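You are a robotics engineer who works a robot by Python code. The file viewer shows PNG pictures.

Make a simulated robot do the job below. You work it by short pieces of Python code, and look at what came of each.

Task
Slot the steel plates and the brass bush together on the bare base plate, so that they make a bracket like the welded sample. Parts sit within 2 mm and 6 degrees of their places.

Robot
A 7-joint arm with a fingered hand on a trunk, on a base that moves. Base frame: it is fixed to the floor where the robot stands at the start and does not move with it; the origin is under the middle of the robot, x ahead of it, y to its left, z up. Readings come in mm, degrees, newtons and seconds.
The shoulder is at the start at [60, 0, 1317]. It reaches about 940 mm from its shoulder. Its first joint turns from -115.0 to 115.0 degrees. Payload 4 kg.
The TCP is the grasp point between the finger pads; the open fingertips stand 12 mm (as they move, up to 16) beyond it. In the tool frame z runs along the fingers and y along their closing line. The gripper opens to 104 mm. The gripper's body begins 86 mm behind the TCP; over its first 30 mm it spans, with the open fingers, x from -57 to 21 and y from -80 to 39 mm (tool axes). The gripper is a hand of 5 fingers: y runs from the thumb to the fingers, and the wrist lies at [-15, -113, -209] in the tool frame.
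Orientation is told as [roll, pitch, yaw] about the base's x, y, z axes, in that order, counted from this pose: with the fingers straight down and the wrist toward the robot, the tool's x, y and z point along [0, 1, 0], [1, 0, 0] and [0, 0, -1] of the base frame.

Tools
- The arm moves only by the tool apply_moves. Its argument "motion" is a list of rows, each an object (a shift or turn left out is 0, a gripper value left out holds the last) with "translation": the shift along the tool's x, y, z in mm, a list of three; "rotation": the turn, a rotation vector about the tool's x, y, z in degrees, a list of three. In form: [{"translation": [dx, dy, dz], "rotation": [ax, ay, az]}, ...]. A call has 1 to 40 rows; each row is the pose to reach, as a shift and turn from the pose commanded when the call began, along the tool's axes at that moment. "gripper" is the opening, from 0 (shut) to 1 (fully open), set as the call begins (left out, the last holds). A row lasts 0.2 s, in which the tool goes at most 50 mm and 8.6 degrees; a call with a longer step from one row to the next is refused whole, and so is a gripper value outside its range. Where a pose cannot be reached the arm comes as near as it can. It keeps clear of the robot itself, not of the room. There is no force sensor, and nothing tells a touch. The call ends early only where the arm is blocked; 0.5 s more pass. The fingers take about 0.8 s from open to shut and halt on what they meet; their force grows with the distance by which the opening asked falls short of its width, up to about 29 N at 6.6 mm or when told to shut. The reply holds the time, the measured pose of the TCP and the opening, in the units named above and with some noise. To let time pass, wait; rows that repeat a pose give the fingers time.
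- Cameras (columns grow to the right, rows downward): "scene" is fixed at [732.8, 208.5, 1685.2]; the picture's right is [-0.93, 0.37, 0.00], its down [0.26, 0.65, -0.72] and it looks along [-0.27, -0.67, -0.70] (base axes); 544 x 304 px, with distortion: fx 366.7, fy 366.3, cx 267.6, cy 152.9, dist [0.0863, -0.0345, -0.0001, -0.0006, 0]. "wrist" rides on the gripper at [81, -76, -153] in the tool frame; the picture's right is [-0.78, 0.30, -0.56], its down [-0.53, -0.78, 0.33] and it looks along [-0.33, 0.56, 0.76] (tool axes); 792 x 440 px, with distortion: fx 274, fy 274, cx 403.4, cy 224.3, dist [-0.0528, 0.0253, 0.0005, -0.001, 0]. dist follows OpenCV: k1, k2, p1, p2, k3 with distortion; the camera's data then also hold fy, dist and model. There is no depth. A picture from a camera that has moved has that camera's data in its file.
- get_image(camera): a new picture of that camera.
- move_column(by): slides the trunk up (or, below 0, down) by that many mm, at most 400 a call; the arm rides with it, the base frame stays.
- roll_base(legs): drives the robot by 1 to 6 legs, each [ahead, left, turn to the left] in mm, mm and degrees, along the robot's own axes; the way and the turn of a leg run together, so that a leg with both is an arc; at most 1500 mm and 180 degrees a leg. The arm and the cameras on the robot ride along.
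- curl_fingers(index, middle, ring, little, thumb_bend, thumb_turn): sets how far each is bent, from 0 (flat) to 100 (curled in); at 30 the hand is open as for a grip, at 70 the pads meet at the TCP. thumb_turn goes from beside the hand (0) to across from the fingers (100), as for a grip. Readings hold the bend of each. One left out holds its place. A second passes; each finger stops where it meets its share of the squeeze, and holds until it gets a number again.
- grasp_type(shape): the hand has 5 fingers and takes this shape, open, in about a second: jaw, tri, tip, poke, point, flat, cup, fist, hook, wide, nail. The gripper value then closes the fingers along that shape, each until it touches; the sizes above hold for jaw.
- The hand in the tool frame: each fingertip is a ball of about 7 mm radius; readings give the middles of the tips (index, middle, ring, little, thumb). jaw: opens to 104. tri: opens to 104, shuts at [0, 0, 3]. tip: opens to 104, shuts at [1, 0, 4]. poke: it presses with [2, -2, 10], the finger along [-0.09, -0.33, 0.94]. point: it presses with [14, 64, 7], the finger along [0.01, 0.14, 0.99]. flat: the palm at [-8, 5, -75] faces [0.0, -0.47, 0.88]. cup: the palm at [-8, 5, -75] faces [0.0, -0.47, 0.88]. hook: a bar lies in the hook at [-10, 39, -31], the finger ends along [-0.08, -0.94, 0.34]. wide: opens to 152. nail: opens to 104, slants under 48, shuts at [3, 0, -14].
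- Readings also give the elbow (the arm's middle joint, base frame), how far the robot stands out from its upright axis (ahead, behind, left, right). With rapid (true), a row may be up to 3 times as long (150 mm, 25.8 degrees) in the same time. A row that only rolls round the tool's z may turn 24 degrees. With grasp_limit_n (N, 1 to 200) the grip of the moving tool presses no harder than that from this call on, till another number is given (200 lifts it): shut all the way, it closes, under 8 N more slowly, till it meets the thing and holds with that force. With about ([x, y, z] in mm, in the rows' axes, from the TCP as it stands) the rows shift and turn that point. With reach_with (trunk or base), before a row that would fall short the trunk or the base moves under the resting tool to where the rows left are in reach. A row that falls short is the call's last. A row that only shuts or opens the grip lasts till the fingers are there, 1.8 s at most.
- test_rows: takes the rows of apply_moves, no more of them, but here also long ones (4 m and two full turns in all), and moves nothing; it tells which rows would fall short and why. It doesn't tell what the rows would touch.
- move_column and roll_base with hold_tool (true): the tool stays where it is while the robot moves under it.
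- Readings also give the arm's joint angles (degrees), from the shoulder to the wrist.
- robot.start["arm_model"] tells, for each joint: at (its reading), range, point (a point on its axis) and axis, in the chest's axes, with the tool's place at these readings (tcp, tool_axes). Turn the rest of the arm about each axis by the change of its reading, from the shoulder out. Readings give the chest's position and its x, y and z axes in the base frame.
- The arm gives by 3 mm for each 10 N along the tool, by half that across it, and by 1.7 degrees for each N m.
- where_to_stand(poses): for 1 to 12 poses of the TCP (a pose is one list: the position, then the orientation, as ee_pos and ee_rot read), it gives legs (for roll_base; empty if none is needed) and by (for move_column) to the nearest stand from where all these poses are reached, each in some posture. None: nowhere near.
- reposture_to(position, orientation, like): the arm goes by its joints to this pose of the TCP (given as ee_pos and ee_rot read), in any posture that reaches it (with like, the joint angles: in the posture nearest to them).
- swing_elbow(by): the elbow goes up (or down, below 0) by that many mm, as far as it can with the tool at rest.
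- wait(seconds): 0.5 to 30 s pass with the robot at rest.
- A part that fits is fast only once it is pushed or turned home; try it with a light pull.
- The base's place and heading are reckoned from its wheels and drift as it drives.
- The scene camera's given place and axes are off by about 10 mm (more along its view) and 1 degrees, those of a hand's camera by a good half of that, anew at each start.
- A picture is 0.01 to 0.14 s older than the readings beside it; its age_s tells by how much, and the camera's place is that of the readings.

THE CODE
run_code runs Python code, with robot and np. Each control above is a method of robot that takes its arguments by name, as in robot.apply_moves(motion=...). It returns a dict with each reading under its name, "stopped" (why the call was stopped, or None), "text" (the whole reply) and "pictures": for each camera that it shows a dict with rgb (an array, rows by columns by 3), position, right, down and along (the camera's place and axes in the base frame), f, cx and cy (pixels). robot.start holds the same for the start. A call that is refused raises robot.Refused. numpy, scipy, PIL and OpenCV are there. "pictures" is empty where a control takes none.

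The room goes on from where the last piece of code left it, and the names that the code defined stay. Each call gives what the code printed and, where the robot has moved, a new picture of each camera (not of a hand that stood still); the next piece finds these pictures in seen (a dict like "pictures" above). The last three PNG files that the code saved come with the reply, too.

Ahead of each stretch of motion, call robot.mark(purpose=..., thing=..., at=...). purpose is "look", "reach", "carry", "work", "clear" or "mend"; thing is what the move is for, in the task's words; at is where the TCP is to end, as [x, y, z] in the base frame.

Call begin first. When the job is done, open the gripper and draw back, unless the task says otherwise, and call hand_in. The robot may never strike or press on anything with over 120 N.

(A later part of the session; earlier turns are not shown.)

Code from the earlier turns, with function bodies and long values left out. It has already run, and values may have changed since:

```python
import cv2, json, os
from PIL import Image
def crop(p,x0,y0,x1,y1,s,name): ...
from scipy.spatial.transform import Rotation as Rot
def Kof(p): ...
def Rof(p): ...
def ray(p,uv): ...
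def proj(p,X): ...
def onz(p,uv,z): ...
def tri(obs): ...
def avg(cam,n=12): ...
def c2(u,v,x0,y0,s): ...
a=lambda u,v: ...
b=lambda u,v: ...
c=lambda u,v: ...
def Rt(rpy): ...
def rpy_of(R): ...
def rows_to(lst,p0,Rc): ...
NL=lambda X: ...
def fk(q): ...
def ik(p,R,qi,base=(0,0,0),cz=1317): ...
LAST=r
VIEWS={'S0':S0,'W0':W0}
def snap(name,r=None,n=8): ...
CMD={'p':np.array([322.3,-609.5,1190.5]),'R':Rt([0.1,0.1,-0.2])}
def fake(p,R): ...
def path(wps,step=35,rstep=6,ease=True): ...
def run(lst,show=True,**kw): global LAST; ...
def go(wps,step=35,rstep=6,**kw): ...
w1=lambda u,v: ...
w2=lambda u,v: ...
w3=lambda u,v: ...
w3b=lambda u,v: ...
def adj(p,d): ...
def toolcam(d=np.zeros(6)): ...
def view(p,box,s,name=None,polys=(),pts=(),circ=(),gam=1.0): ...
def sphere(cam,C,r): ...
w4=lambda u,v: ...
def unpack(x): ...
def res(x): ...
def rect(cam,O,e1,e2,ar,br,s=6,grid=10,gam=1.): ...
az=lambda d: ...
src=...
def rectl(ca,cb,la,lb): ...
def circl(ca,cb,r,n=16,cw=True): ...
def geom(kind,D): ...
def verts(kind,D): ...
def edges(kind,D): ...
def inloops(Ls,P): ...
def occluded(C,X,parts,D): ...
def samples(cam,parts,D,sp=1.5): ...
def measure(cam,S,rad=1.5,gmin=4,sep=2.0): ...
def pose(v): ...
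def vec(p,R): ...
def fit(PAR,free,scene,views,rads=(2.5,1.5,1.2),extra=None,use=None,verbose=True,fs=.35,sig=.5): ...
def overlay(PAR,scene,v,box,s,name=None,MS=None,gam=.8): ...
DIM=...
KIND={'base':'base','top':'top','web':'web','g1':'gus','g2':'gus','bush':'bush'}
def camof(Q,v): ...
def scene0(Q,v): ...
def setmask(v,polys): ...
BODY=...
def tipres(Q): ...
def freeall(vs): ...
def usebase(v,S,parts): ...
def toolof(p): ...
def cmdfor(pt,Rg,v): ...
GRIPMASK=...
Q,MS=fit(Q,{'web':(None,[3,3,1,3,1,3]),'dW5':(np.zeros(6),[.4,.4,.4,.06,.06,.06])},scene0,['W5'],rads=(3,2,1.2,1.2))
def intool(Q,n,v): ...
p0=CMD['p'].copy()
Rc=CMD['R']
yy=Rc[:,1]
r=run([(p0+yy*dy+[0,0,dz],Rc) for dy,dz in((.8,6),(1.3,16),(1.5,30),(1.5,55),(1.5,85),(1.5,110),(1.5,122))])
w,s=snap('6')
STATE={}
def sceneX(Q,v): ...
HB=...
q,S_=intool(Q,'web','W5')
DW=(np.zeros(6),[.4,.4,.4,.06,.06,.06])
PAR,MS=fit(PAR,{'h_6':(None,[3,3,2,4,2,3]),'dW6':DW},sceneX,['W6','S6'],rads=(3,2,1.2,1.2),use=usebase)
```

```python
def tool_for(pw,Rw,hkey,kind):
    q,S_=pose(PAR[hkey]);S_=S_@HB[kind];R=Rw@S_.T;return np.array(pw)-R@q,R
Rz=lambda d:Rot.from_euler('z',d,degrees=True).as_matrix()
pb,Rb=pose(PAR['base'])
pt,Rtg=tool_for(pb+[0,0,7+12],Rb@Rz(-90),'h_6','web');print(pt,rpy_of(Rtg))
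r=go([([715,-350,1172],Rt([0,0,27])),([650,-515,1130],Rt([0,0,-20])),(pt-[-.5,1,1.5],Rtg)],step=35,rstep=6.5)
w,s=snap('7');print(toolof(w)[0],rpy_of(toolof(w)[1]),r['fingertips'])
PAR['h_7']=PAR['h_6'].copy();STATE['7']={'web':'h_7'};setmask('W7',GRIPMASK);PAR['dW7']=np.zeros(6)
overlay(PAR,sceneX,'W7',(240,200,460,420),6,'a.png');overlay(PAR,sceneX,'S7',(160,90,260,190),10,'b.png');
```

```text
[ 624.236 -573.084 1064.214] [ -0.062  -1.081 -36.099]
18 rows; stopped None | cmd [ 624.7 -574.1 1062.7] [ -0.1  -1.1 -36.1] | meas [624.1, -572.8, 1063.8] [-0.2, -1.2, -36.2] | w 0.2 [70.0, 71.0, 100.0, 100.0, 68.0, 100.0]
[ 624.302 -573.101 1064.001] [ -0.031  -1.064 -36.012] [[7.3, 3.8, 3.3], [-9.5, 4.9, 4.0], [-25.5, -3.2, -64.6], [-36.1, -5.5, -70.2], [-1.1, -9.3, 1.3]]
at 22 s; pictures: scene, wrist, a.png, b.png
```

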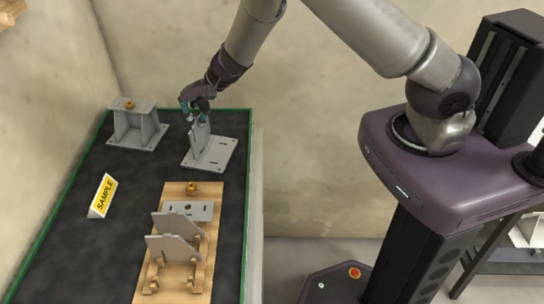

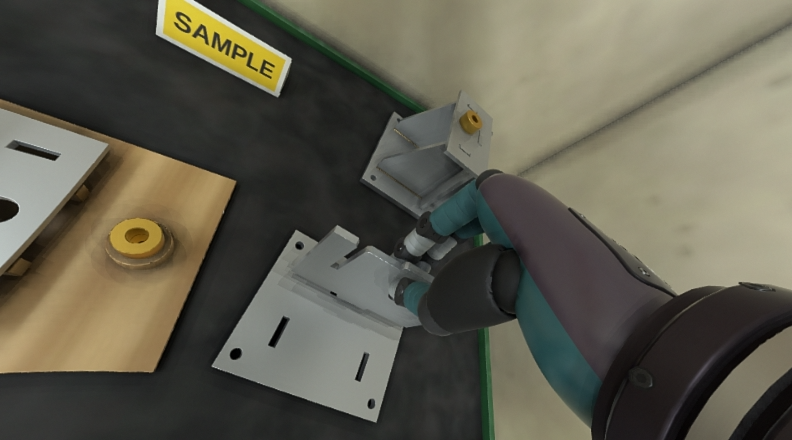

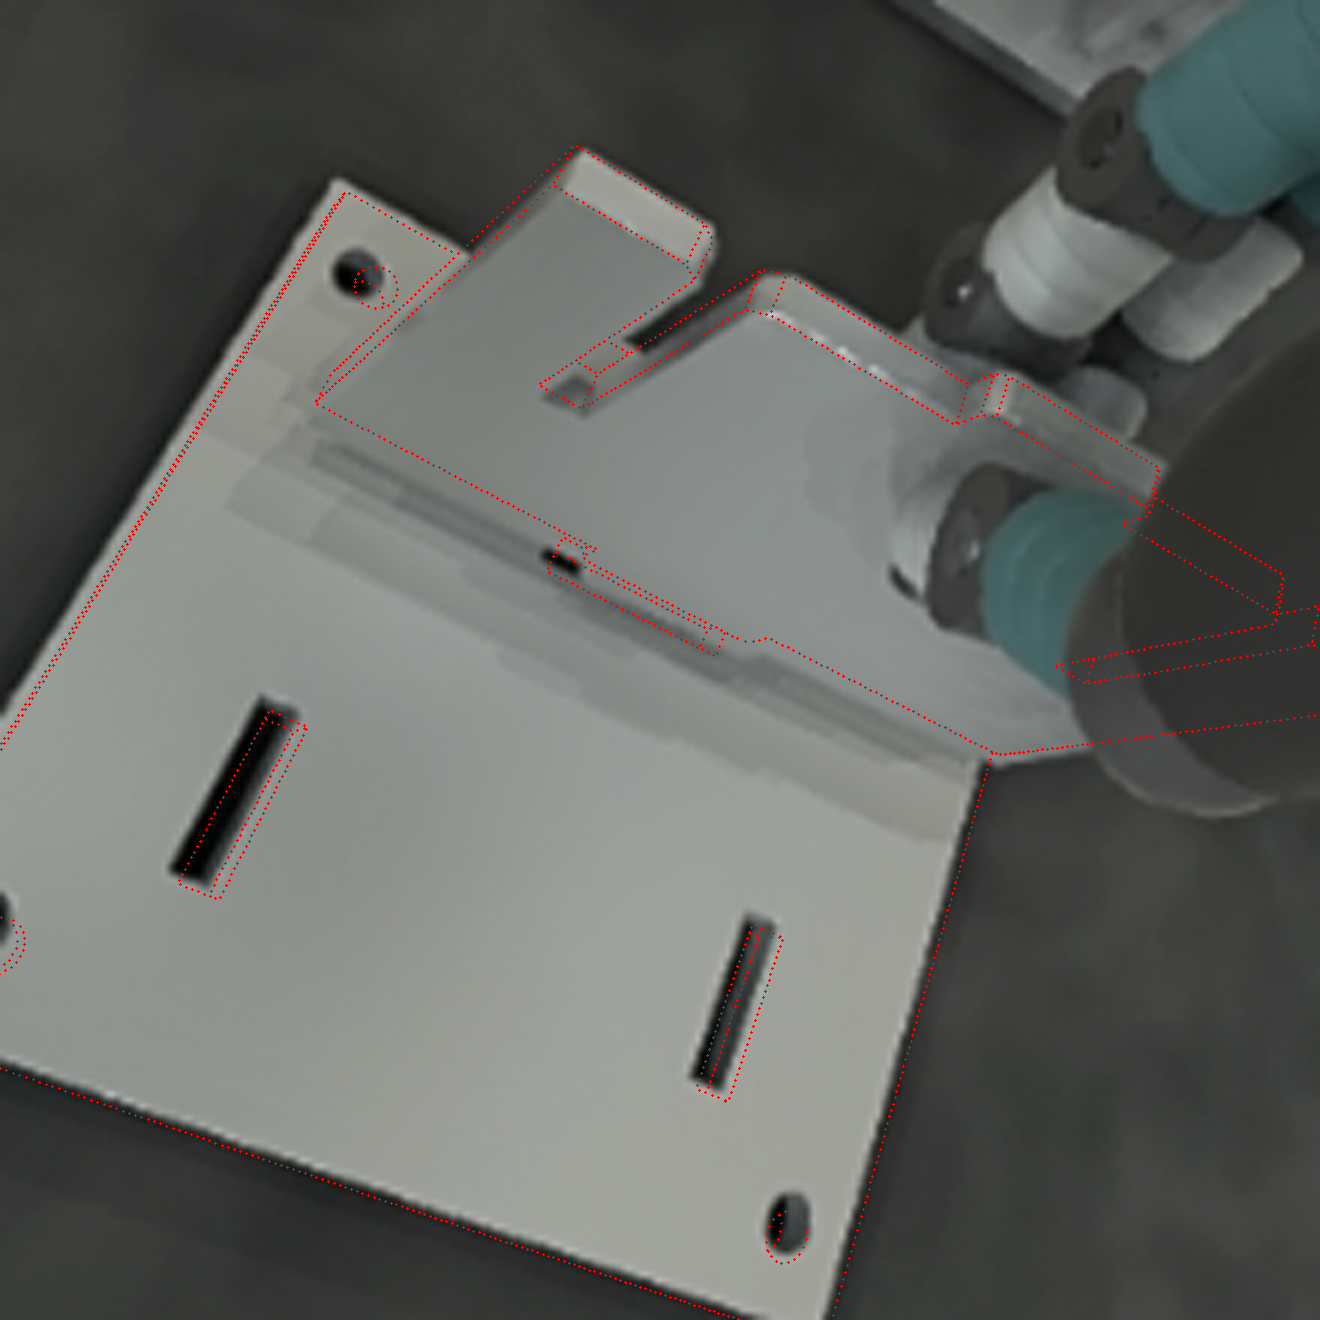

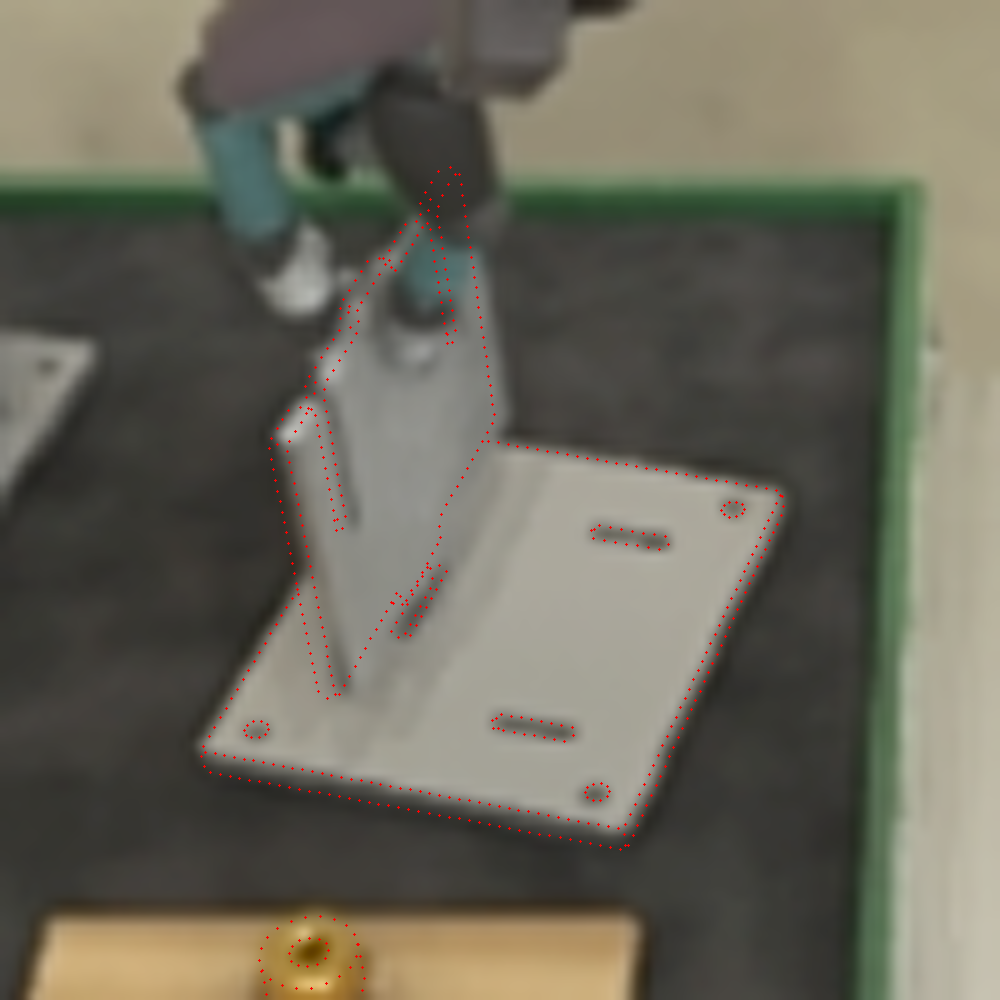

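```python
def only(*ns): return lambda v,S,parts: usebase(v,S,parts)&np.isin(S['part'],ns)
def notp(*ns): return lambda v,S,parts: usebase(v,S,parts)&~np.isin(S['part'],ns)
setmask('S7',[[(170,80),(230,80),(212,112),(207,116),(204,128),(197,128),(186,124),(176,102)]])
Q,MS=fit(PAR,{'dW7':(np.zeros(6),[3,3,3,.5,.5,.5])},sceneX,['W7'],rads=(5,3,2,1.2),use=notp('web'))
Q['h_7']=Q['h_6']+[0,-2.5,0,1.8,0,0]
Q,MS=fit(Q,{'h_7':(None,[3,3,2,4,2,3])},sceneX,['W7'],rads=(2.5,1.5,1.2),use=only('web'))
PAR=Q
ALLV=['S0','W0','W1','W2','W3','W4','W5','W6','S6','W7','S7']
def globalF(vs):
    G=freeall(vs);G['bt']=(8,0)
    for v in vs:
        if v[0]=='W' and v!='W0':G['d'+v]=(np.zeros(6),[.6,.6,.6,.08,.08,.08])
    for n in('base','top'):G[n]=(None,[20,20,20,0,0,5])
    for n in('web','g1','g2'):G[n]=(None,[20,20,20,2,0,5])
    G['bush']=(None,[20,20,20,0,0,0])
    for v in vs:
        for key in STATE.get(v[1:],{}).values():
            if key and key not in G: G[key]=(None,[5,5,5,4,4,4])
    return G
PAR,MS=fit(PAR,globalF(ALLV),sceneX,ALLV,rads=(1.5,1.2,1.2),extra=tipres,use=usebase);print(tipres(PAR))
def rel(Q,v,n,ref='base'):
    parts=sceneX(Q,v)[1];p,R=parts[n][1];pb,Rb=parts[ref][1];return vec(Rb.T@(p-pb),Rb.T@R)
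print(rel(PAR,'W7','web'))
overlay(PAR,sceneX,'W7',(260,210,440,360),8,'a.png',MS);overlay(PAR,sceneX,'S7',(160,90,260,190),10,'b.png',MS);view(VIEWS['W7'],(260,210,440,360),8,'c.png');
```

```text
W7 916 med 0.14; 

dW7 [ 2.03  1.44  0.85 -0.1  -0.24 -0.04] [0.23 0.24 0.18 0.05 0.06 0.03]
W7 270 med 0.10; 

h_7 [ 0.08 -7.69 75.42  3.23  0.5  -1.75] [0.18 0.12 0.37 0.08 0.12 0.1 ]
S0 294 med 0.12; W0 317 med 0.06; W1 364 med 0.10; W2 641 med 0.12; W3 841 med 0.08; W4 632 med 0.09; W5 685 med 0.10; W6 656 med 0.10; S6 226 med 0.09; W7 1190 med 0.08; S7 214 med 0.13; 
gv 40.02(0.07), H 89.55(0.21), slit 5.96(0.07), wW 119.92(0.23), wbt 29.66(0.66), wtt 23.06(0.27), hb 6.98(0.17), ht 5.93(0.09), t 4.90(0.03), gb 48.61(0.22), gbt 22.34(0.67), gt 18.86(0.18), gtt 15.40(0.50), gtoe 74.18(0.20), gbk 25.07(0.18), gfr 38.57(0.20), gth 18.15(0.33), bu 25.05(0.11), bh 11.57(0.11), bL 120.21(0.20), bW 140.22(0.22), sw 5.66(0.12), swl 31.00(1.00), sgl 23.55(0.38), bhr 3.54(0.13), tu 12.01(0.16), tL 57.69(0.14), tW 120.11(0.21), tsw 5.90(0.08), tswl 24.50(1.00), tsgl 17.06(0.13), th 23.10(0.19), thr 8.36(0.09), tt 4.93(0.06), ur 11.66(0.04), uri 5.19(0.07), uh 13.42(0.30), biasW 0.04(0.02), biasS 0.08(0.03)
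he [-0.11  1.05  0.12  0.23 -0.2  -0.24] [0.29 0.31 0.66 0.06 0.06 0.07]
sc [ 6.68 -3.21 10.16  0.42 -0.49 -0.94] [1.49 1.47 1.48 0.08 0.09 0.11]
dW0 [ 1.96 -1.13  0.26 -0.02  0.05 -0.09] [1.18 1.13 1.06 0.09 0.09 0.07]
dW1 [ 0.27 -0.19 -0.09  0.05  0.02 -0.02] [0.49 0.49 0.51 0.06 0.06 0.05]
dW2 [-0.28 -0.41  0.23 -0.03 -0.05  0.05] [0.4  0.4  0.38 0.05 0.06 0.04]
dW3 [ 0.04 -0.1  -0.25 -0.03  0.08  0.02] [0.36 0.37 0.3  0.05 0.06 0.04]
dW4 [-0.31 -0.07 -0.43  0.01 -0.04 -0.02] [0.39 0.35 0.34 0.05 0.06 0.05]
dW5 [-0.    0.15 -0.04  0.03  0.06  0.02] [0.37 0.35 0.36 0.05 0.06 0.05]
dW6 [ 0.25  0.13  0.89 -0.03  0.   -0.04] [0.42 0.38 0.37 0.05 0.06 0.06]
dW7 [ 0.39  0.65 -0.02  0.01 -0.06  0.01] [0.44 0.44 0.35 0.06 0.06 0.05]
base [ 622.97 -570.83  968.62    0.      0.    -34.92] [0.56 0.44 0.82 0.08]
top [ 710.43 -351.47  978.67    0.      0.     69.5 ] [0.52 0.37 0.83 0.09]
web [ 769.24 -194.5   975.96   -0.13    0.    -20.61] [0.58 0.46 0.9  0.11 0.11]
g1 [ 753.73 -306.24  976.3    -0.08    0.    -20.6 ] [0.56 0.38 0.86 0.07 0.09]
g2 [ 773.19 -254.77  976.07   -0.14    0.    -20.61] [0.59 0.42 0.87 0.08 0.09]
bush [ 681.35 -428.4   981.24    0.      0.      0.  ] [0.51 0.34 0.86]
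web5 [ 769.06 -194.27  975.9     2.36    0.13  -20.53] [0.63 0.48 1.04 0.12 0.16 0.13]
h_6 [-0.68 -4.29 77.    1.06 -0.   -1.07] [0.42 0.4  0.82 0.1  0.15 0.11]
h_7 [-1.11 -6.69 77.42  3.24  0.43 -1.9 ] [0.43 0.4  0.86 0.12 0.14 0.13]
[ 0.905  0.513  0.475  0.407  0.289  0.328  0.475 -0.817 -1.797 -1.527 -0.748  1.588]
[ -3.349  -2.551  17.762  -2.197   0.413 -89.165]
at 22 s; pictures: a.png, b.png, c.png
```

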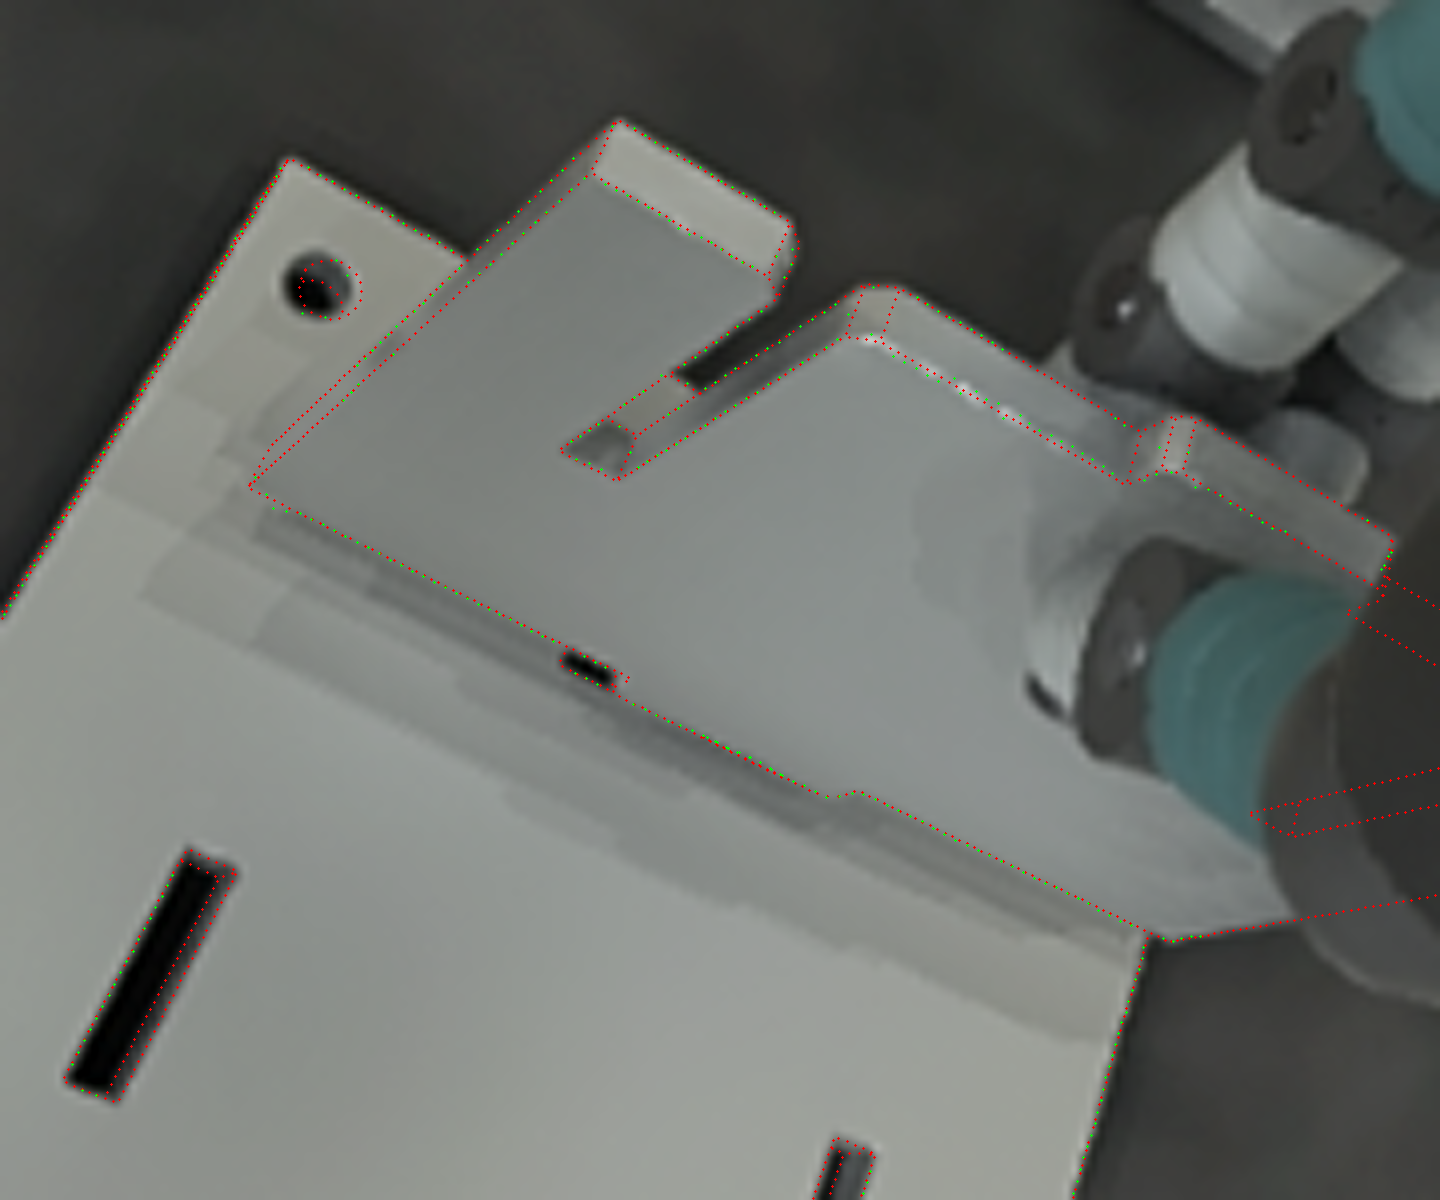

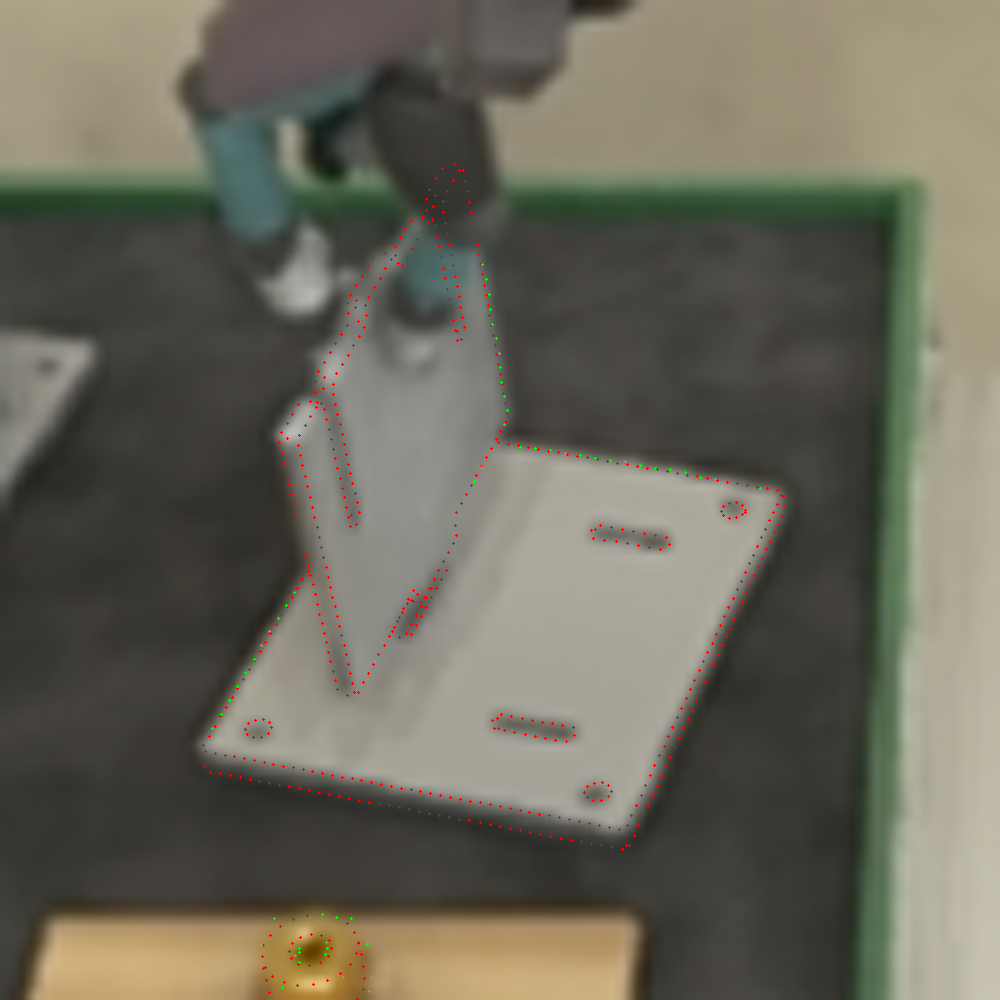

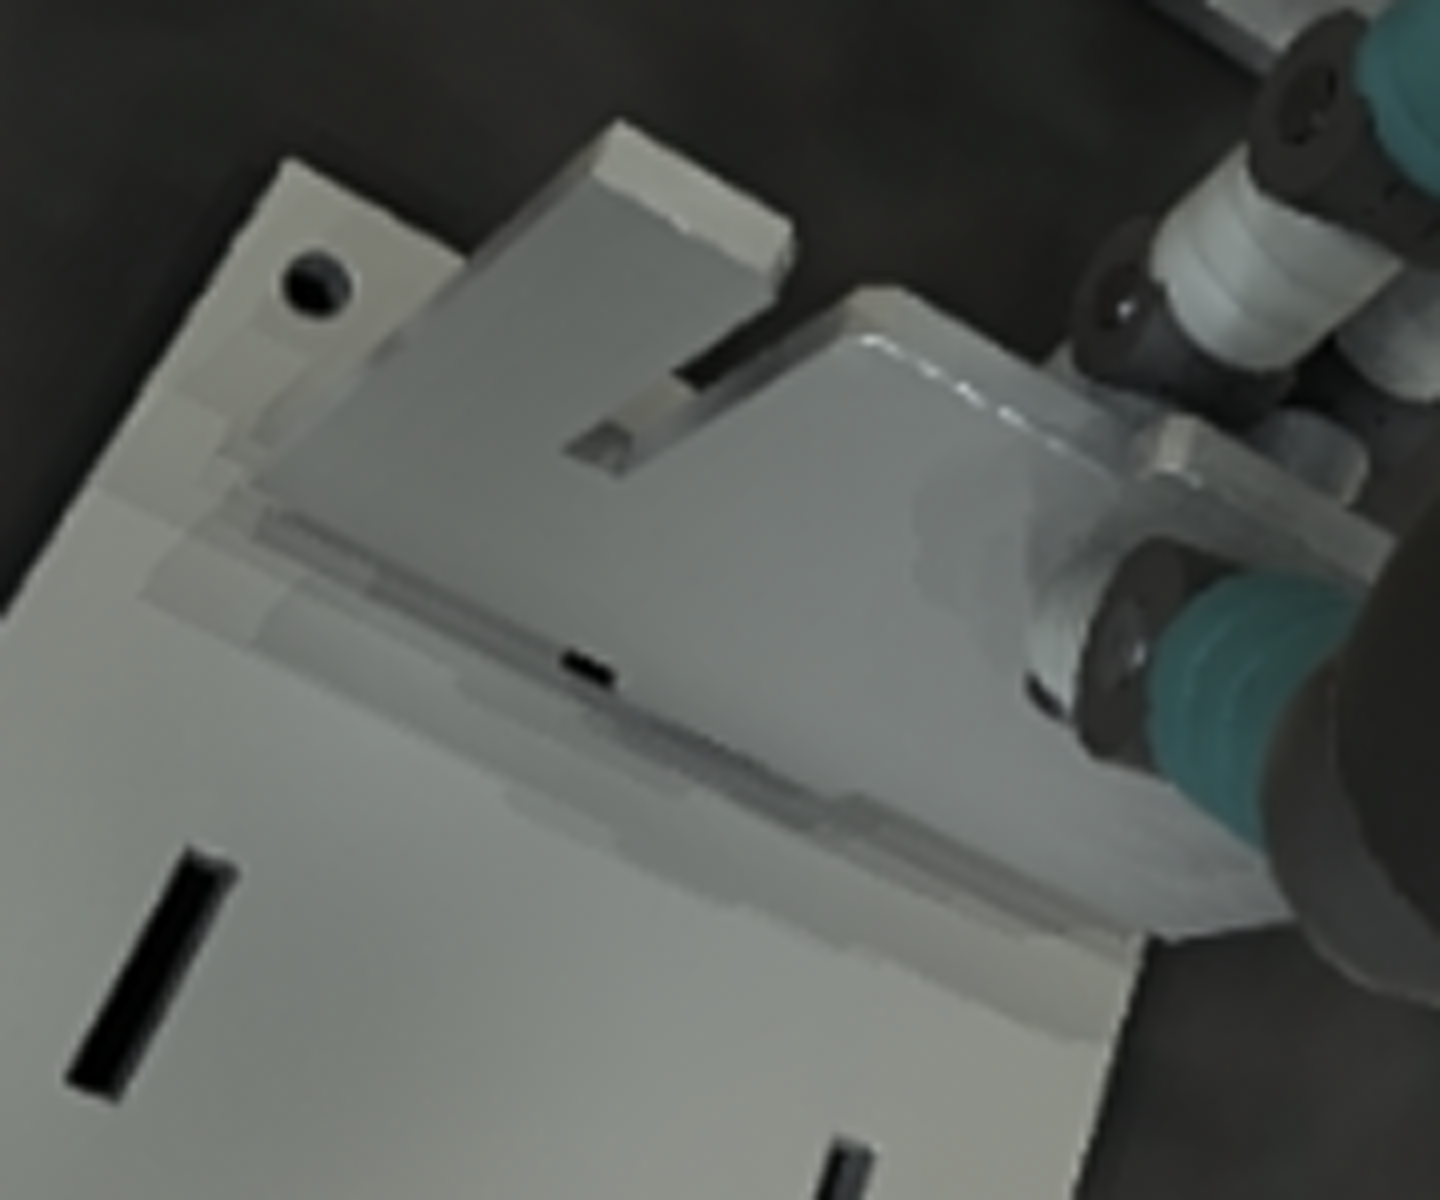

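```python
src=src.replace("circl(u+i*(D['bL']/2-k),j*(D['bW']/2-k)","circl(u+i*(D['bL']/2-k),j*(D['bW']/2-D['bhv'])")
src=src.replace("def measure(cam,S,rad=1.5,gmin=4,sep=2.0)","def measure(cam,S,rad=1.5,gmin=3,sep=1.7)").replace("(abs(dd@S['t'][i])<1.1)).any()","(abs(dd@S['t'][i])<1.0)&(abs(S['t'][nb]@S['t'][i])>.7)&~(S['weak'][nb]&~S['weak'][i])).any()")
src=src.replace("    o['t']=t;","    o['weak']=np.array([parts[n][0]=='base' for n in o['part']])&(o['loop']==0)&(np.minimum(o['i'],o['j'])<4)\n    o['t']=t;")
exec(src)
DIM['bhv']=10;PAR['bhv']=10.;DIM['bh']=12;PAR['bh']=12.;DIM['wbt']=30.5;DIM['H']=89.6;DIM['hb']=7
PAR,MS=fit(PAR,globalF(ALLV),sceneX,ALLV,rads=(1.5,1.2,1.2),extra=tipres,use=usebase)
print(rel(PAR,'W7','web'))
def rectpart(v,n,ar,br,s=16,face=1,gam=.8,Q=None,draw=True):
    Q=Q or PAR;cam,parts,D=sceneX(Q,v);k,(p,R)=parts[n];Ls,c0,c1,M=geom(k,D);A=R@M
    c=c1 if ((cam['position']-p)@A[:,2]>0) else c0
    im=rect(cam,p+A[:,2]*c,A[:,0],A[:,1],ar,br,s,0,gam)
    if draw:
        for L in Ls: cv2.polylines(im,[np.round(np.c_[(L[:,0]-ar[0])*s,(br[1]-L[:,1])*s]*16).astype(np.int32)],True,(255,0,0),1,cv2.LINE_AA,4)
    return im
Image.fromarray(np.hstack([rectpart(v,'base',(-8,8),(-20,20),20) for v in('W1','W2','W3','W7')])).save('a.png')
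Image.fromarray(np.vstack([rectpart(v,'web',(-25,25),(-12,6),20) for v in('W6','W7','S6')])).save('b.png')
```

```text
S0 560 med 0.14; W0 450 med 0.08; W1 557 med 0.11; W2 740 med 0.11; W3 1094 med 0.09; W4 730 med 0.09; W5 780 med 0.11; W6 788 med 0.10; S6 416 med 0.11; W7 1398 med 0.08; S7 435 med 0.12; 
gv 40.04(0.06), H 89.58(0.18), slit 5.97(0.06), wW 120.01(0.20), wbt 29.84(0.64), wtt 23.20(0.18), hb 6.90(0.16), ht 5.89(0.07), t 4.87(0.03), gb 48.65(0.14), gbt 22.45(0.39), gt 18.83(0.12), gtt 15.67(0.21), gtoe 74.34(0.16), gbk 24.97(0.14), gfr 38.79(0.15), gth 18.18(0.31), bu 25.06(0.10), bh 12.05(0.09), bL 120.26(0.18), bW 140.23(0.19), sw 5.73(0.09), swl 31.03(0.45), sgl 23.67(0.22), bhr 3.85(0.06), tu 11.99(0.12), tL 57.70(0.13), tW 120.18(0.19), tsw 5.94(0.07), tswl 24.96(0.48), tsgl 17.09(0.11), th 23.08(0.14), thr 8.36(0.08), tt 4.90(0.06), ur 11.66(0.04), uri 5.20(0.07), uh 13.58(0.29), bhv 10.03(0.09), biasW 0.05(0.01), biasS 0.14(0.02)
he [-0.13  1.15  0.3   0.24 -0.2  -0.26] [0.27 0.29 0.65 0.06 0.05 0.06]
sc [ 6.63 -3.46  9.36  0.42 -0.49 -1.  ] [1.23 1.21 1.23 0.06 0.07 0.08]
dW0 [ 2.03 -1.13  0.   -0.04  0.04 -0.08] [1.12 1.07 0.96 0.09 0.09 0.06]
dW1 [ 0.33 -0.15 -0.04  0.05  0.02 -0.01] [0.47 0.47 0.48 0.05 0.06 0.04]
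dW2 [-0.28 -0.35  0.13 -0.04 -0.04  0.04] [0.39 0.38 0.35 0.05 0.05 0.04]
dW3 [-0.06 -0.08 -0.32 -0.04  0.09  0.01] [0.35 0.36 0.28 0.05 0.06 0.04]
dW4 [-0.34 -0.06 -0.35  0.01 -0.05 -0.03] [0.37 0.35 0.33 0.05 0.06 0.05]
dW5 [-0.04  0.13 -0.02  0.04  0.05  0.02] [0.36 0.34 0.35 0.05 0.06 0.05]
dW6 [ 0.37  0.18  0.97 -0.02 -0.01 -0.05] [0.4  0.37 0.36 0.05 0.06 0.05]
dW7 [ 0.34  0.54 -0.08  0.01 -0.06  0.03] [0.43 0.44 0.34 0.06 0.06 0.05]
base [ 623.11 -570.95  968.43    0.      0.    -34.92] [0.54 0.42 0.81 0.07]
top [ 710.62 -351.46  978.35    0.      0.     69.52] [0.51 0.35 0.81 0.08]
web [ 769.36 -194.44  975.72   -0.13    0.    -20.56] [0.56 0.45 0.84 0.1  0.1 ]
g1 [ 754.02 -306.2   975.97   -0.09    0.    -20.56] [0.54 0.37 0.82 0.06 0.08]
g2 [ 773.46 -254.72  975.82   -0.12    0.    -20.57] [0.56 0.41 0.83 0.07 0.09]
bush [ 681.57 -428.39  980.62    0.      0.      0.  ] [0.5  0.33 0.84]
web5 [ 769.23 -194.16  975.48    2.33    0.12  -20.49] [0.59 0.46 0.93 0.11 0.13 0.12]
h_6 [-0.8  -4.23 77.11  1.06 -0.01 -1.11] [0.38 0.38 0.77 0.09 0.1  0.1 ]
h_7 [-1.22 -6.55 77.78  3.28  0.46 -1.99] [0.4  0.39 0.8  0.1  0.12 0.12]
[ -3.346  -2.528  17.637  -2.234   0.45  -89.094]
at 22 s; pictures: a.png, b.png
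```

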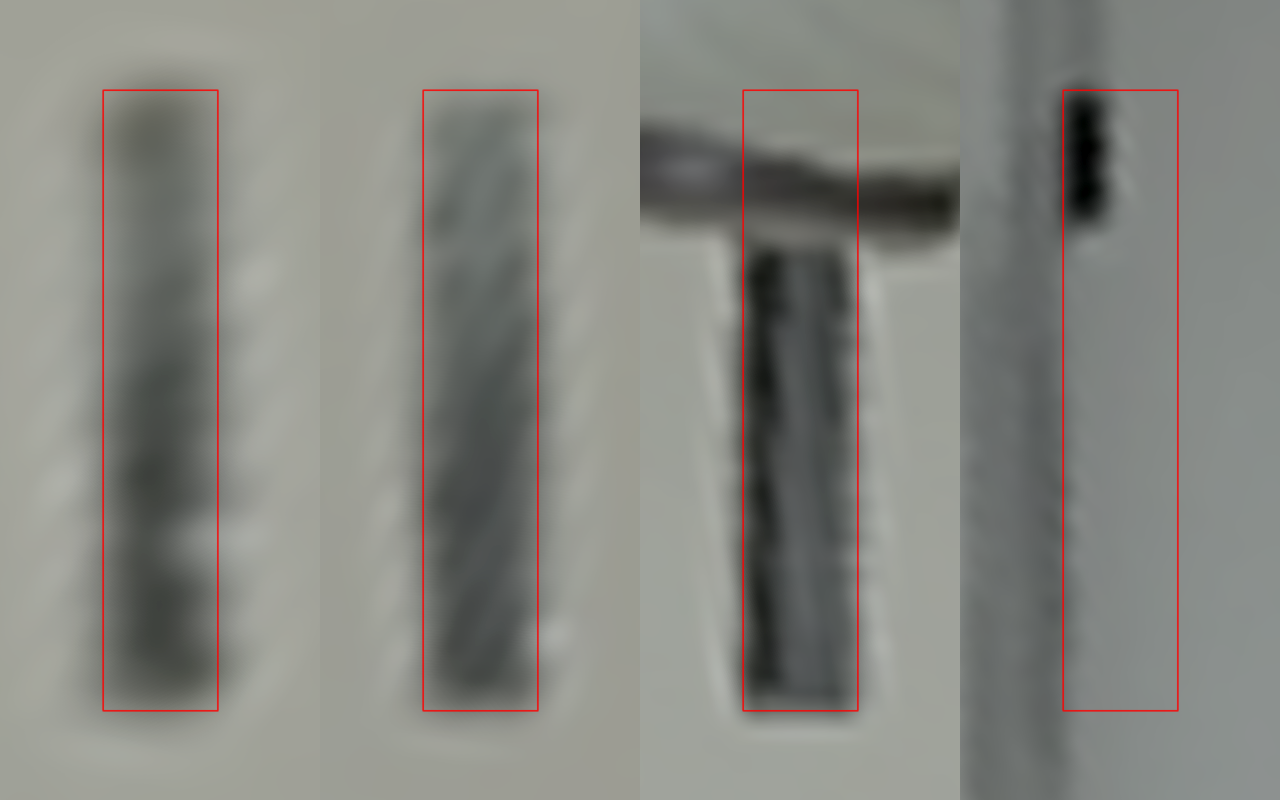

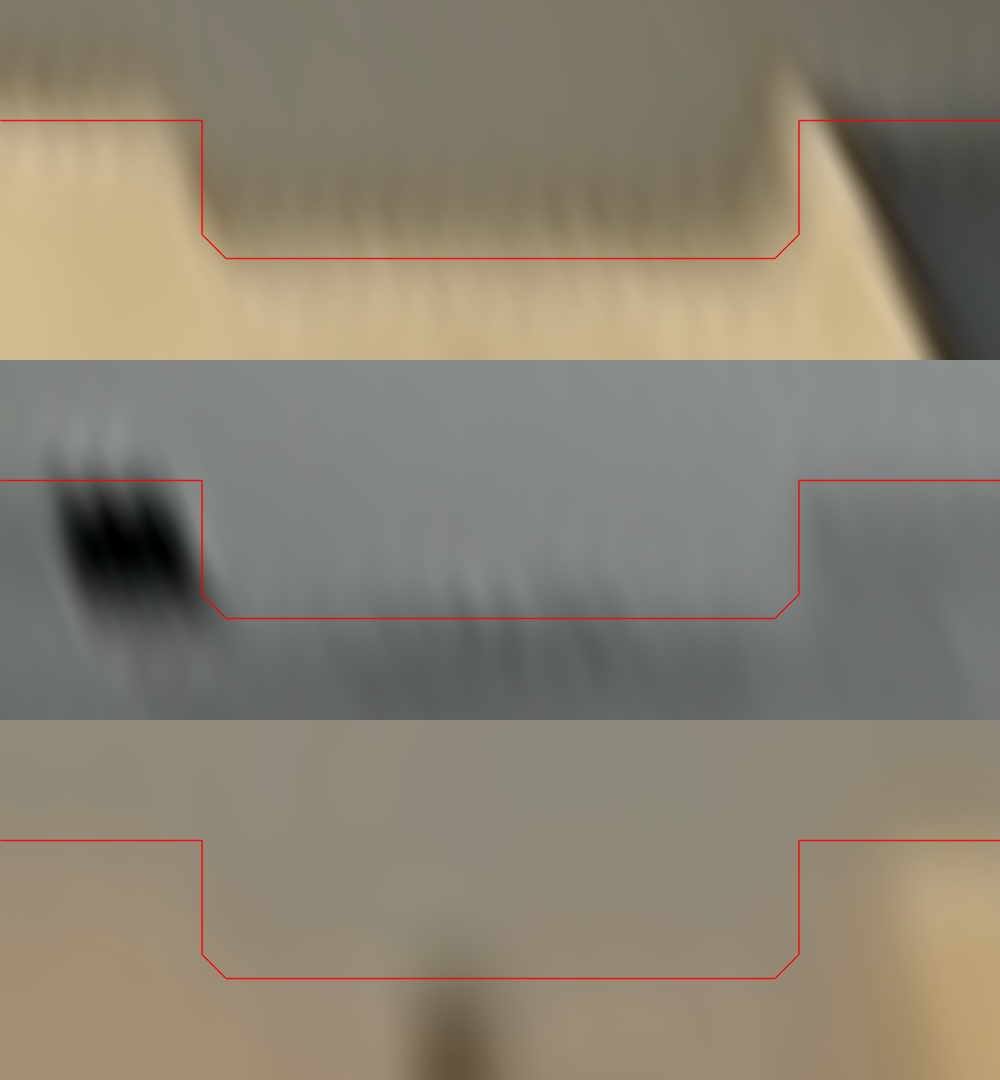

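```python
def correct(v,n,des,ref='base',Q=None,gain=(1,1,1)):
    """commanded pose that brings part n to the pose des (vec) relative to ref"""
    parts=sceneX(Q or PAR,v)[1];p,R=parts[n][1];pb,Rb=parts[ref][1];q,S_=pose(des)
    pd=pb+Rb@q;dR=Rb@S_@R.T;rv=Rb.T@Rot.from_matrix(dR).as_rotvec()*gain;dR=Rot.from_rotvec(Rb@rv).as_matrix()
    return pd+dR@(CMD['p']-p),dR@CMD['R']
def lin(tgt,n):
    p0,Rc=CMD['p'],CMD['R'];rv=Rot.from_matrix(Rc.T@tgt[1]).as_rotvec()
    return [(p0+(tgt[0]-p0)*f,Rc@Rot.from_rotvec(rv*f).as_matrix()) for f in np.arange(1,n+1)/n]
def look(tag,n,prev,mask=None,smask=None,state=None,rads=(2.5,1.5,1.2,1.2),free=None,sig=[2,2,2,3,2,3],useS=True,ref='base'):
    global PAR,MS
    w,s=snap(tag);STATE[tag]=dict(state or STATE[prev]);STATE[tag][n]='h_'+tag;PAR['h_'+tag]=PAR[STATE[prev][n]].copy()
    PAR['dW'+tag]=PAR.get('dW'+prev,np.zeros(6)).copy()
    VIEWS['W'+tag]['mask']=VIEWS['W'+prev]['mask']
    if mask:setmask('W'+tag,mask)
    if smask:setmask('S'+tag,smask)
    elif 'mask' in VIEWS['S'+prev]:VIEWS['S'+tag]['mask']=VIEWS['S'+prev]['mask']
    Fq={'dW'+tag:(None,[.7,.7,.7,.1,.1,.1]),'h_'+tag:(None,sig)};Fq.update(free or {})
    PAR,MS=fit(PAR,Fq,sceneX,['W'+tag]+(['S'+tag] if useS else []),rads=rads,use=usebase)
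    print('tool',toolof(w)[0].round(2),rpy_of(toolof(w)[1]).round(2),LAST['fingertips'][:2],LAST['fingertips'][4]);print('REL',rel(PAR,'W'+tag,n,ref).round(2))
r=run(lin(correct('W7','web',[0,0,9.7,0,0,-90]),3))
look('8','web','7',smask=[[(170,80),(230,80),(212,114),(207,119),(204,131),(197,131),(186,127),(176,104)]])
overlay(PAR,sceneX,'W8',(260,210,440,360),8,'a.png',MS);overlay(PAR,sceneX,'S8',(160,90,260,190),10,'b.png',MS);view(VIEWS['W8'],(290,260,400,340),12,'c.png');
```

```text
3 rows; stopped None | cmd [ 626.8 -571.8 1055. ] [ -0.4  -3.3 -37. ] | meas [627.0, -571.5, 1057.0] [-0.4, -3.1, -36.7] | w 0.2 [70.0, 71.0, 100.0, 100.0, 68.0, 100.0]
W8 923 med 0.10; S8 436 med 0.12; 

dW8 [ 0.92  1.03 -0.61 -0.02 -0.03  0.02] [0.24 0.24 0.14 0.05 0.06 0.04]
h_8 [-1.16 -7.12 77.55  3.58  0.47 -2.37] [0.15 0.1  0.3  0.07 0.11 0.09]
tool [ 627.3  -570.61 1055.99] [ -0.44  -3.08 -36.62] [[7.3, 3.8, 3.3], [-9.5, 4.9, 4.0]] [-1.1, -9.3, 1.3]
REL [ -0.78   0.07  10.28  -0.54  -0.06 -89.35]
at 23 s; pictures: scene, wrist, a.png, b.png, c.png
```

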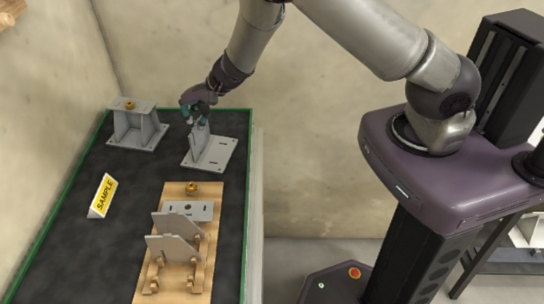

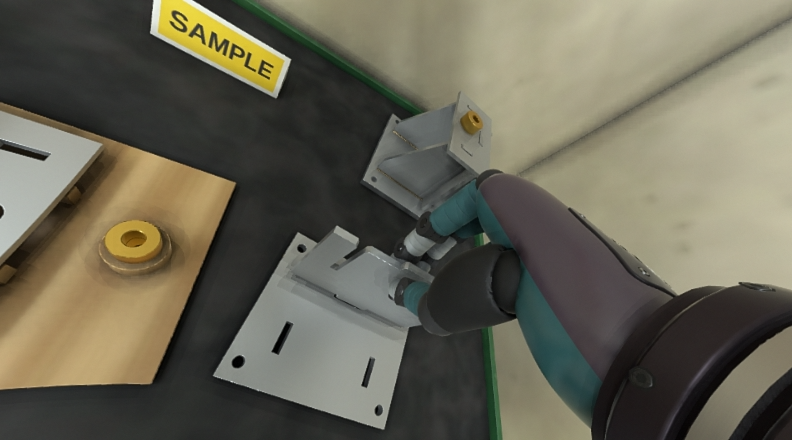

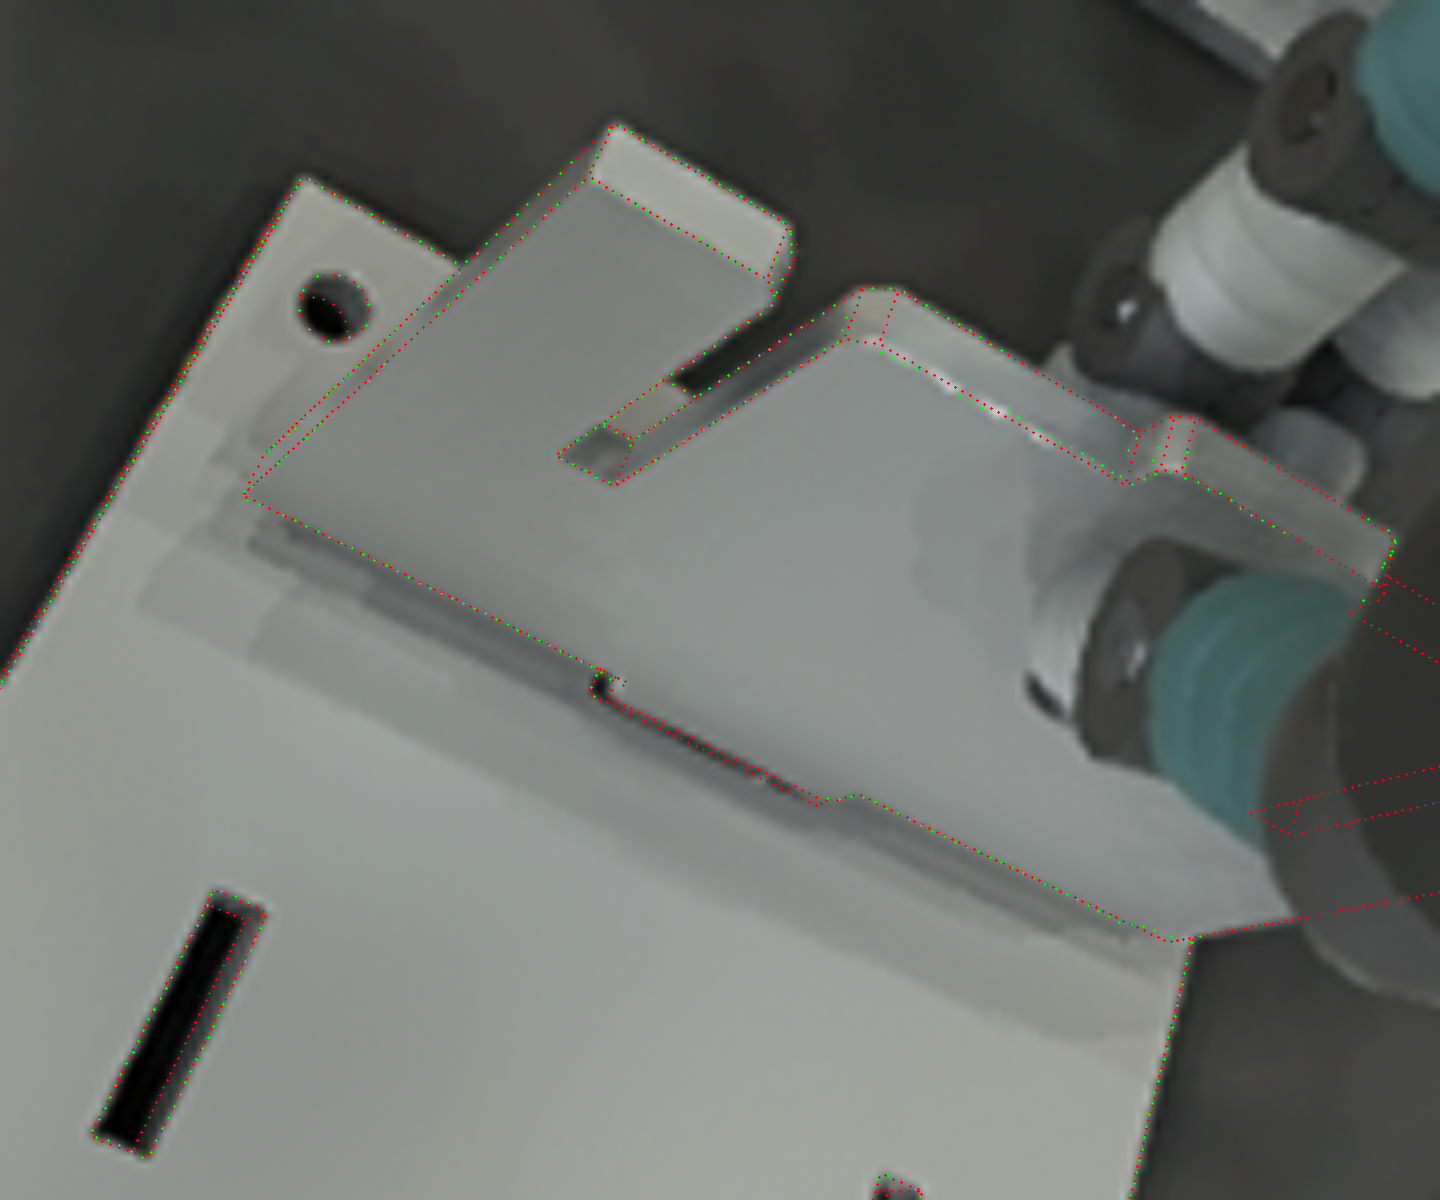

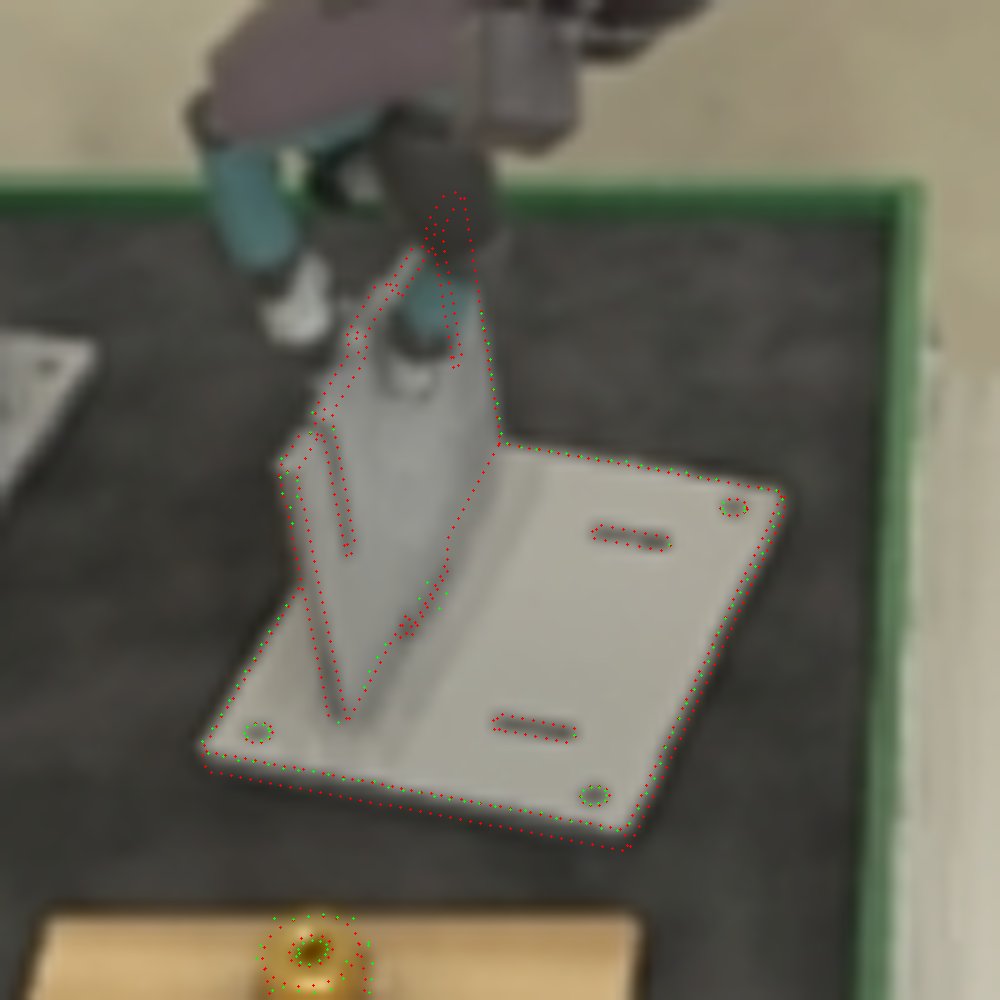

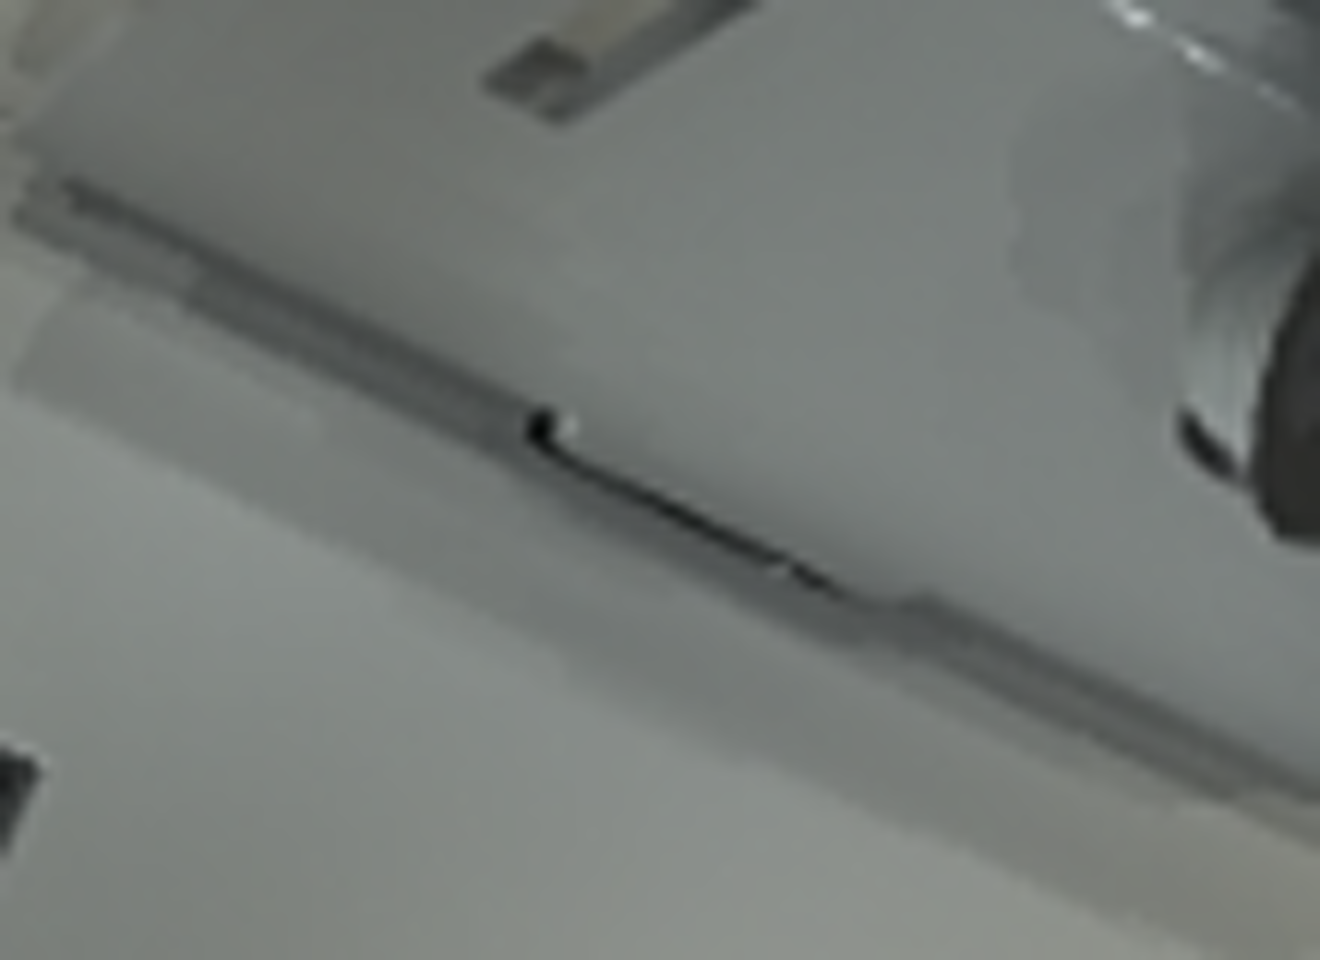

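```python
t1=correct('W8','web',[0.2,0,9.0,0,0,-90.1])
r=run([t1]+[(t1[0]-[0,0,d],t1[1]) for d in(1,3,5.5)])
look('9','web','8')
overlay(PAR,sceneX,'W9',(260,210,440,360),8,'a.png',MS);view(VIEWS['W9'],(290,260,400,340),12,'c.png');
```

```text
4 rows; stopped None | cmd [ 626.9 -572.1 1048.2] [ -0.3  -3.9 -37.8] | meas [626.9, -572.4, 1049.9] [-0.2, -3.4, -37.8] | w 0.2 [70.0, 71.0, 100.0, 100.0, 68.0, 100.0]
W9 943 med 0.11; S9 425 med 0.13; 

dW9 [ 0.51  0.66 -1.59  0.05 -0.07  0.02] [0.22 0.23 0.13 0.05 0.05 0.04]
h_9 [-1.19 -7.85 77.79  4.29  0.58 -2.68] [0.17 0.12 0.32 0.08 0.12 0.1 ]
tool [ 628.1  -572.62 1048.13] [ -0.28  -3.39 -37.7 ] [[7.3, 3.8, 3.3], [-9.5, 4.9, 4.0]] [-1.1, -9.3, 1.3]
REL [  0.51   0.29   2.67  -0.91   0.22 -90.05]
at 25 s; pictures: scene, wrist, a.png, c.png
```

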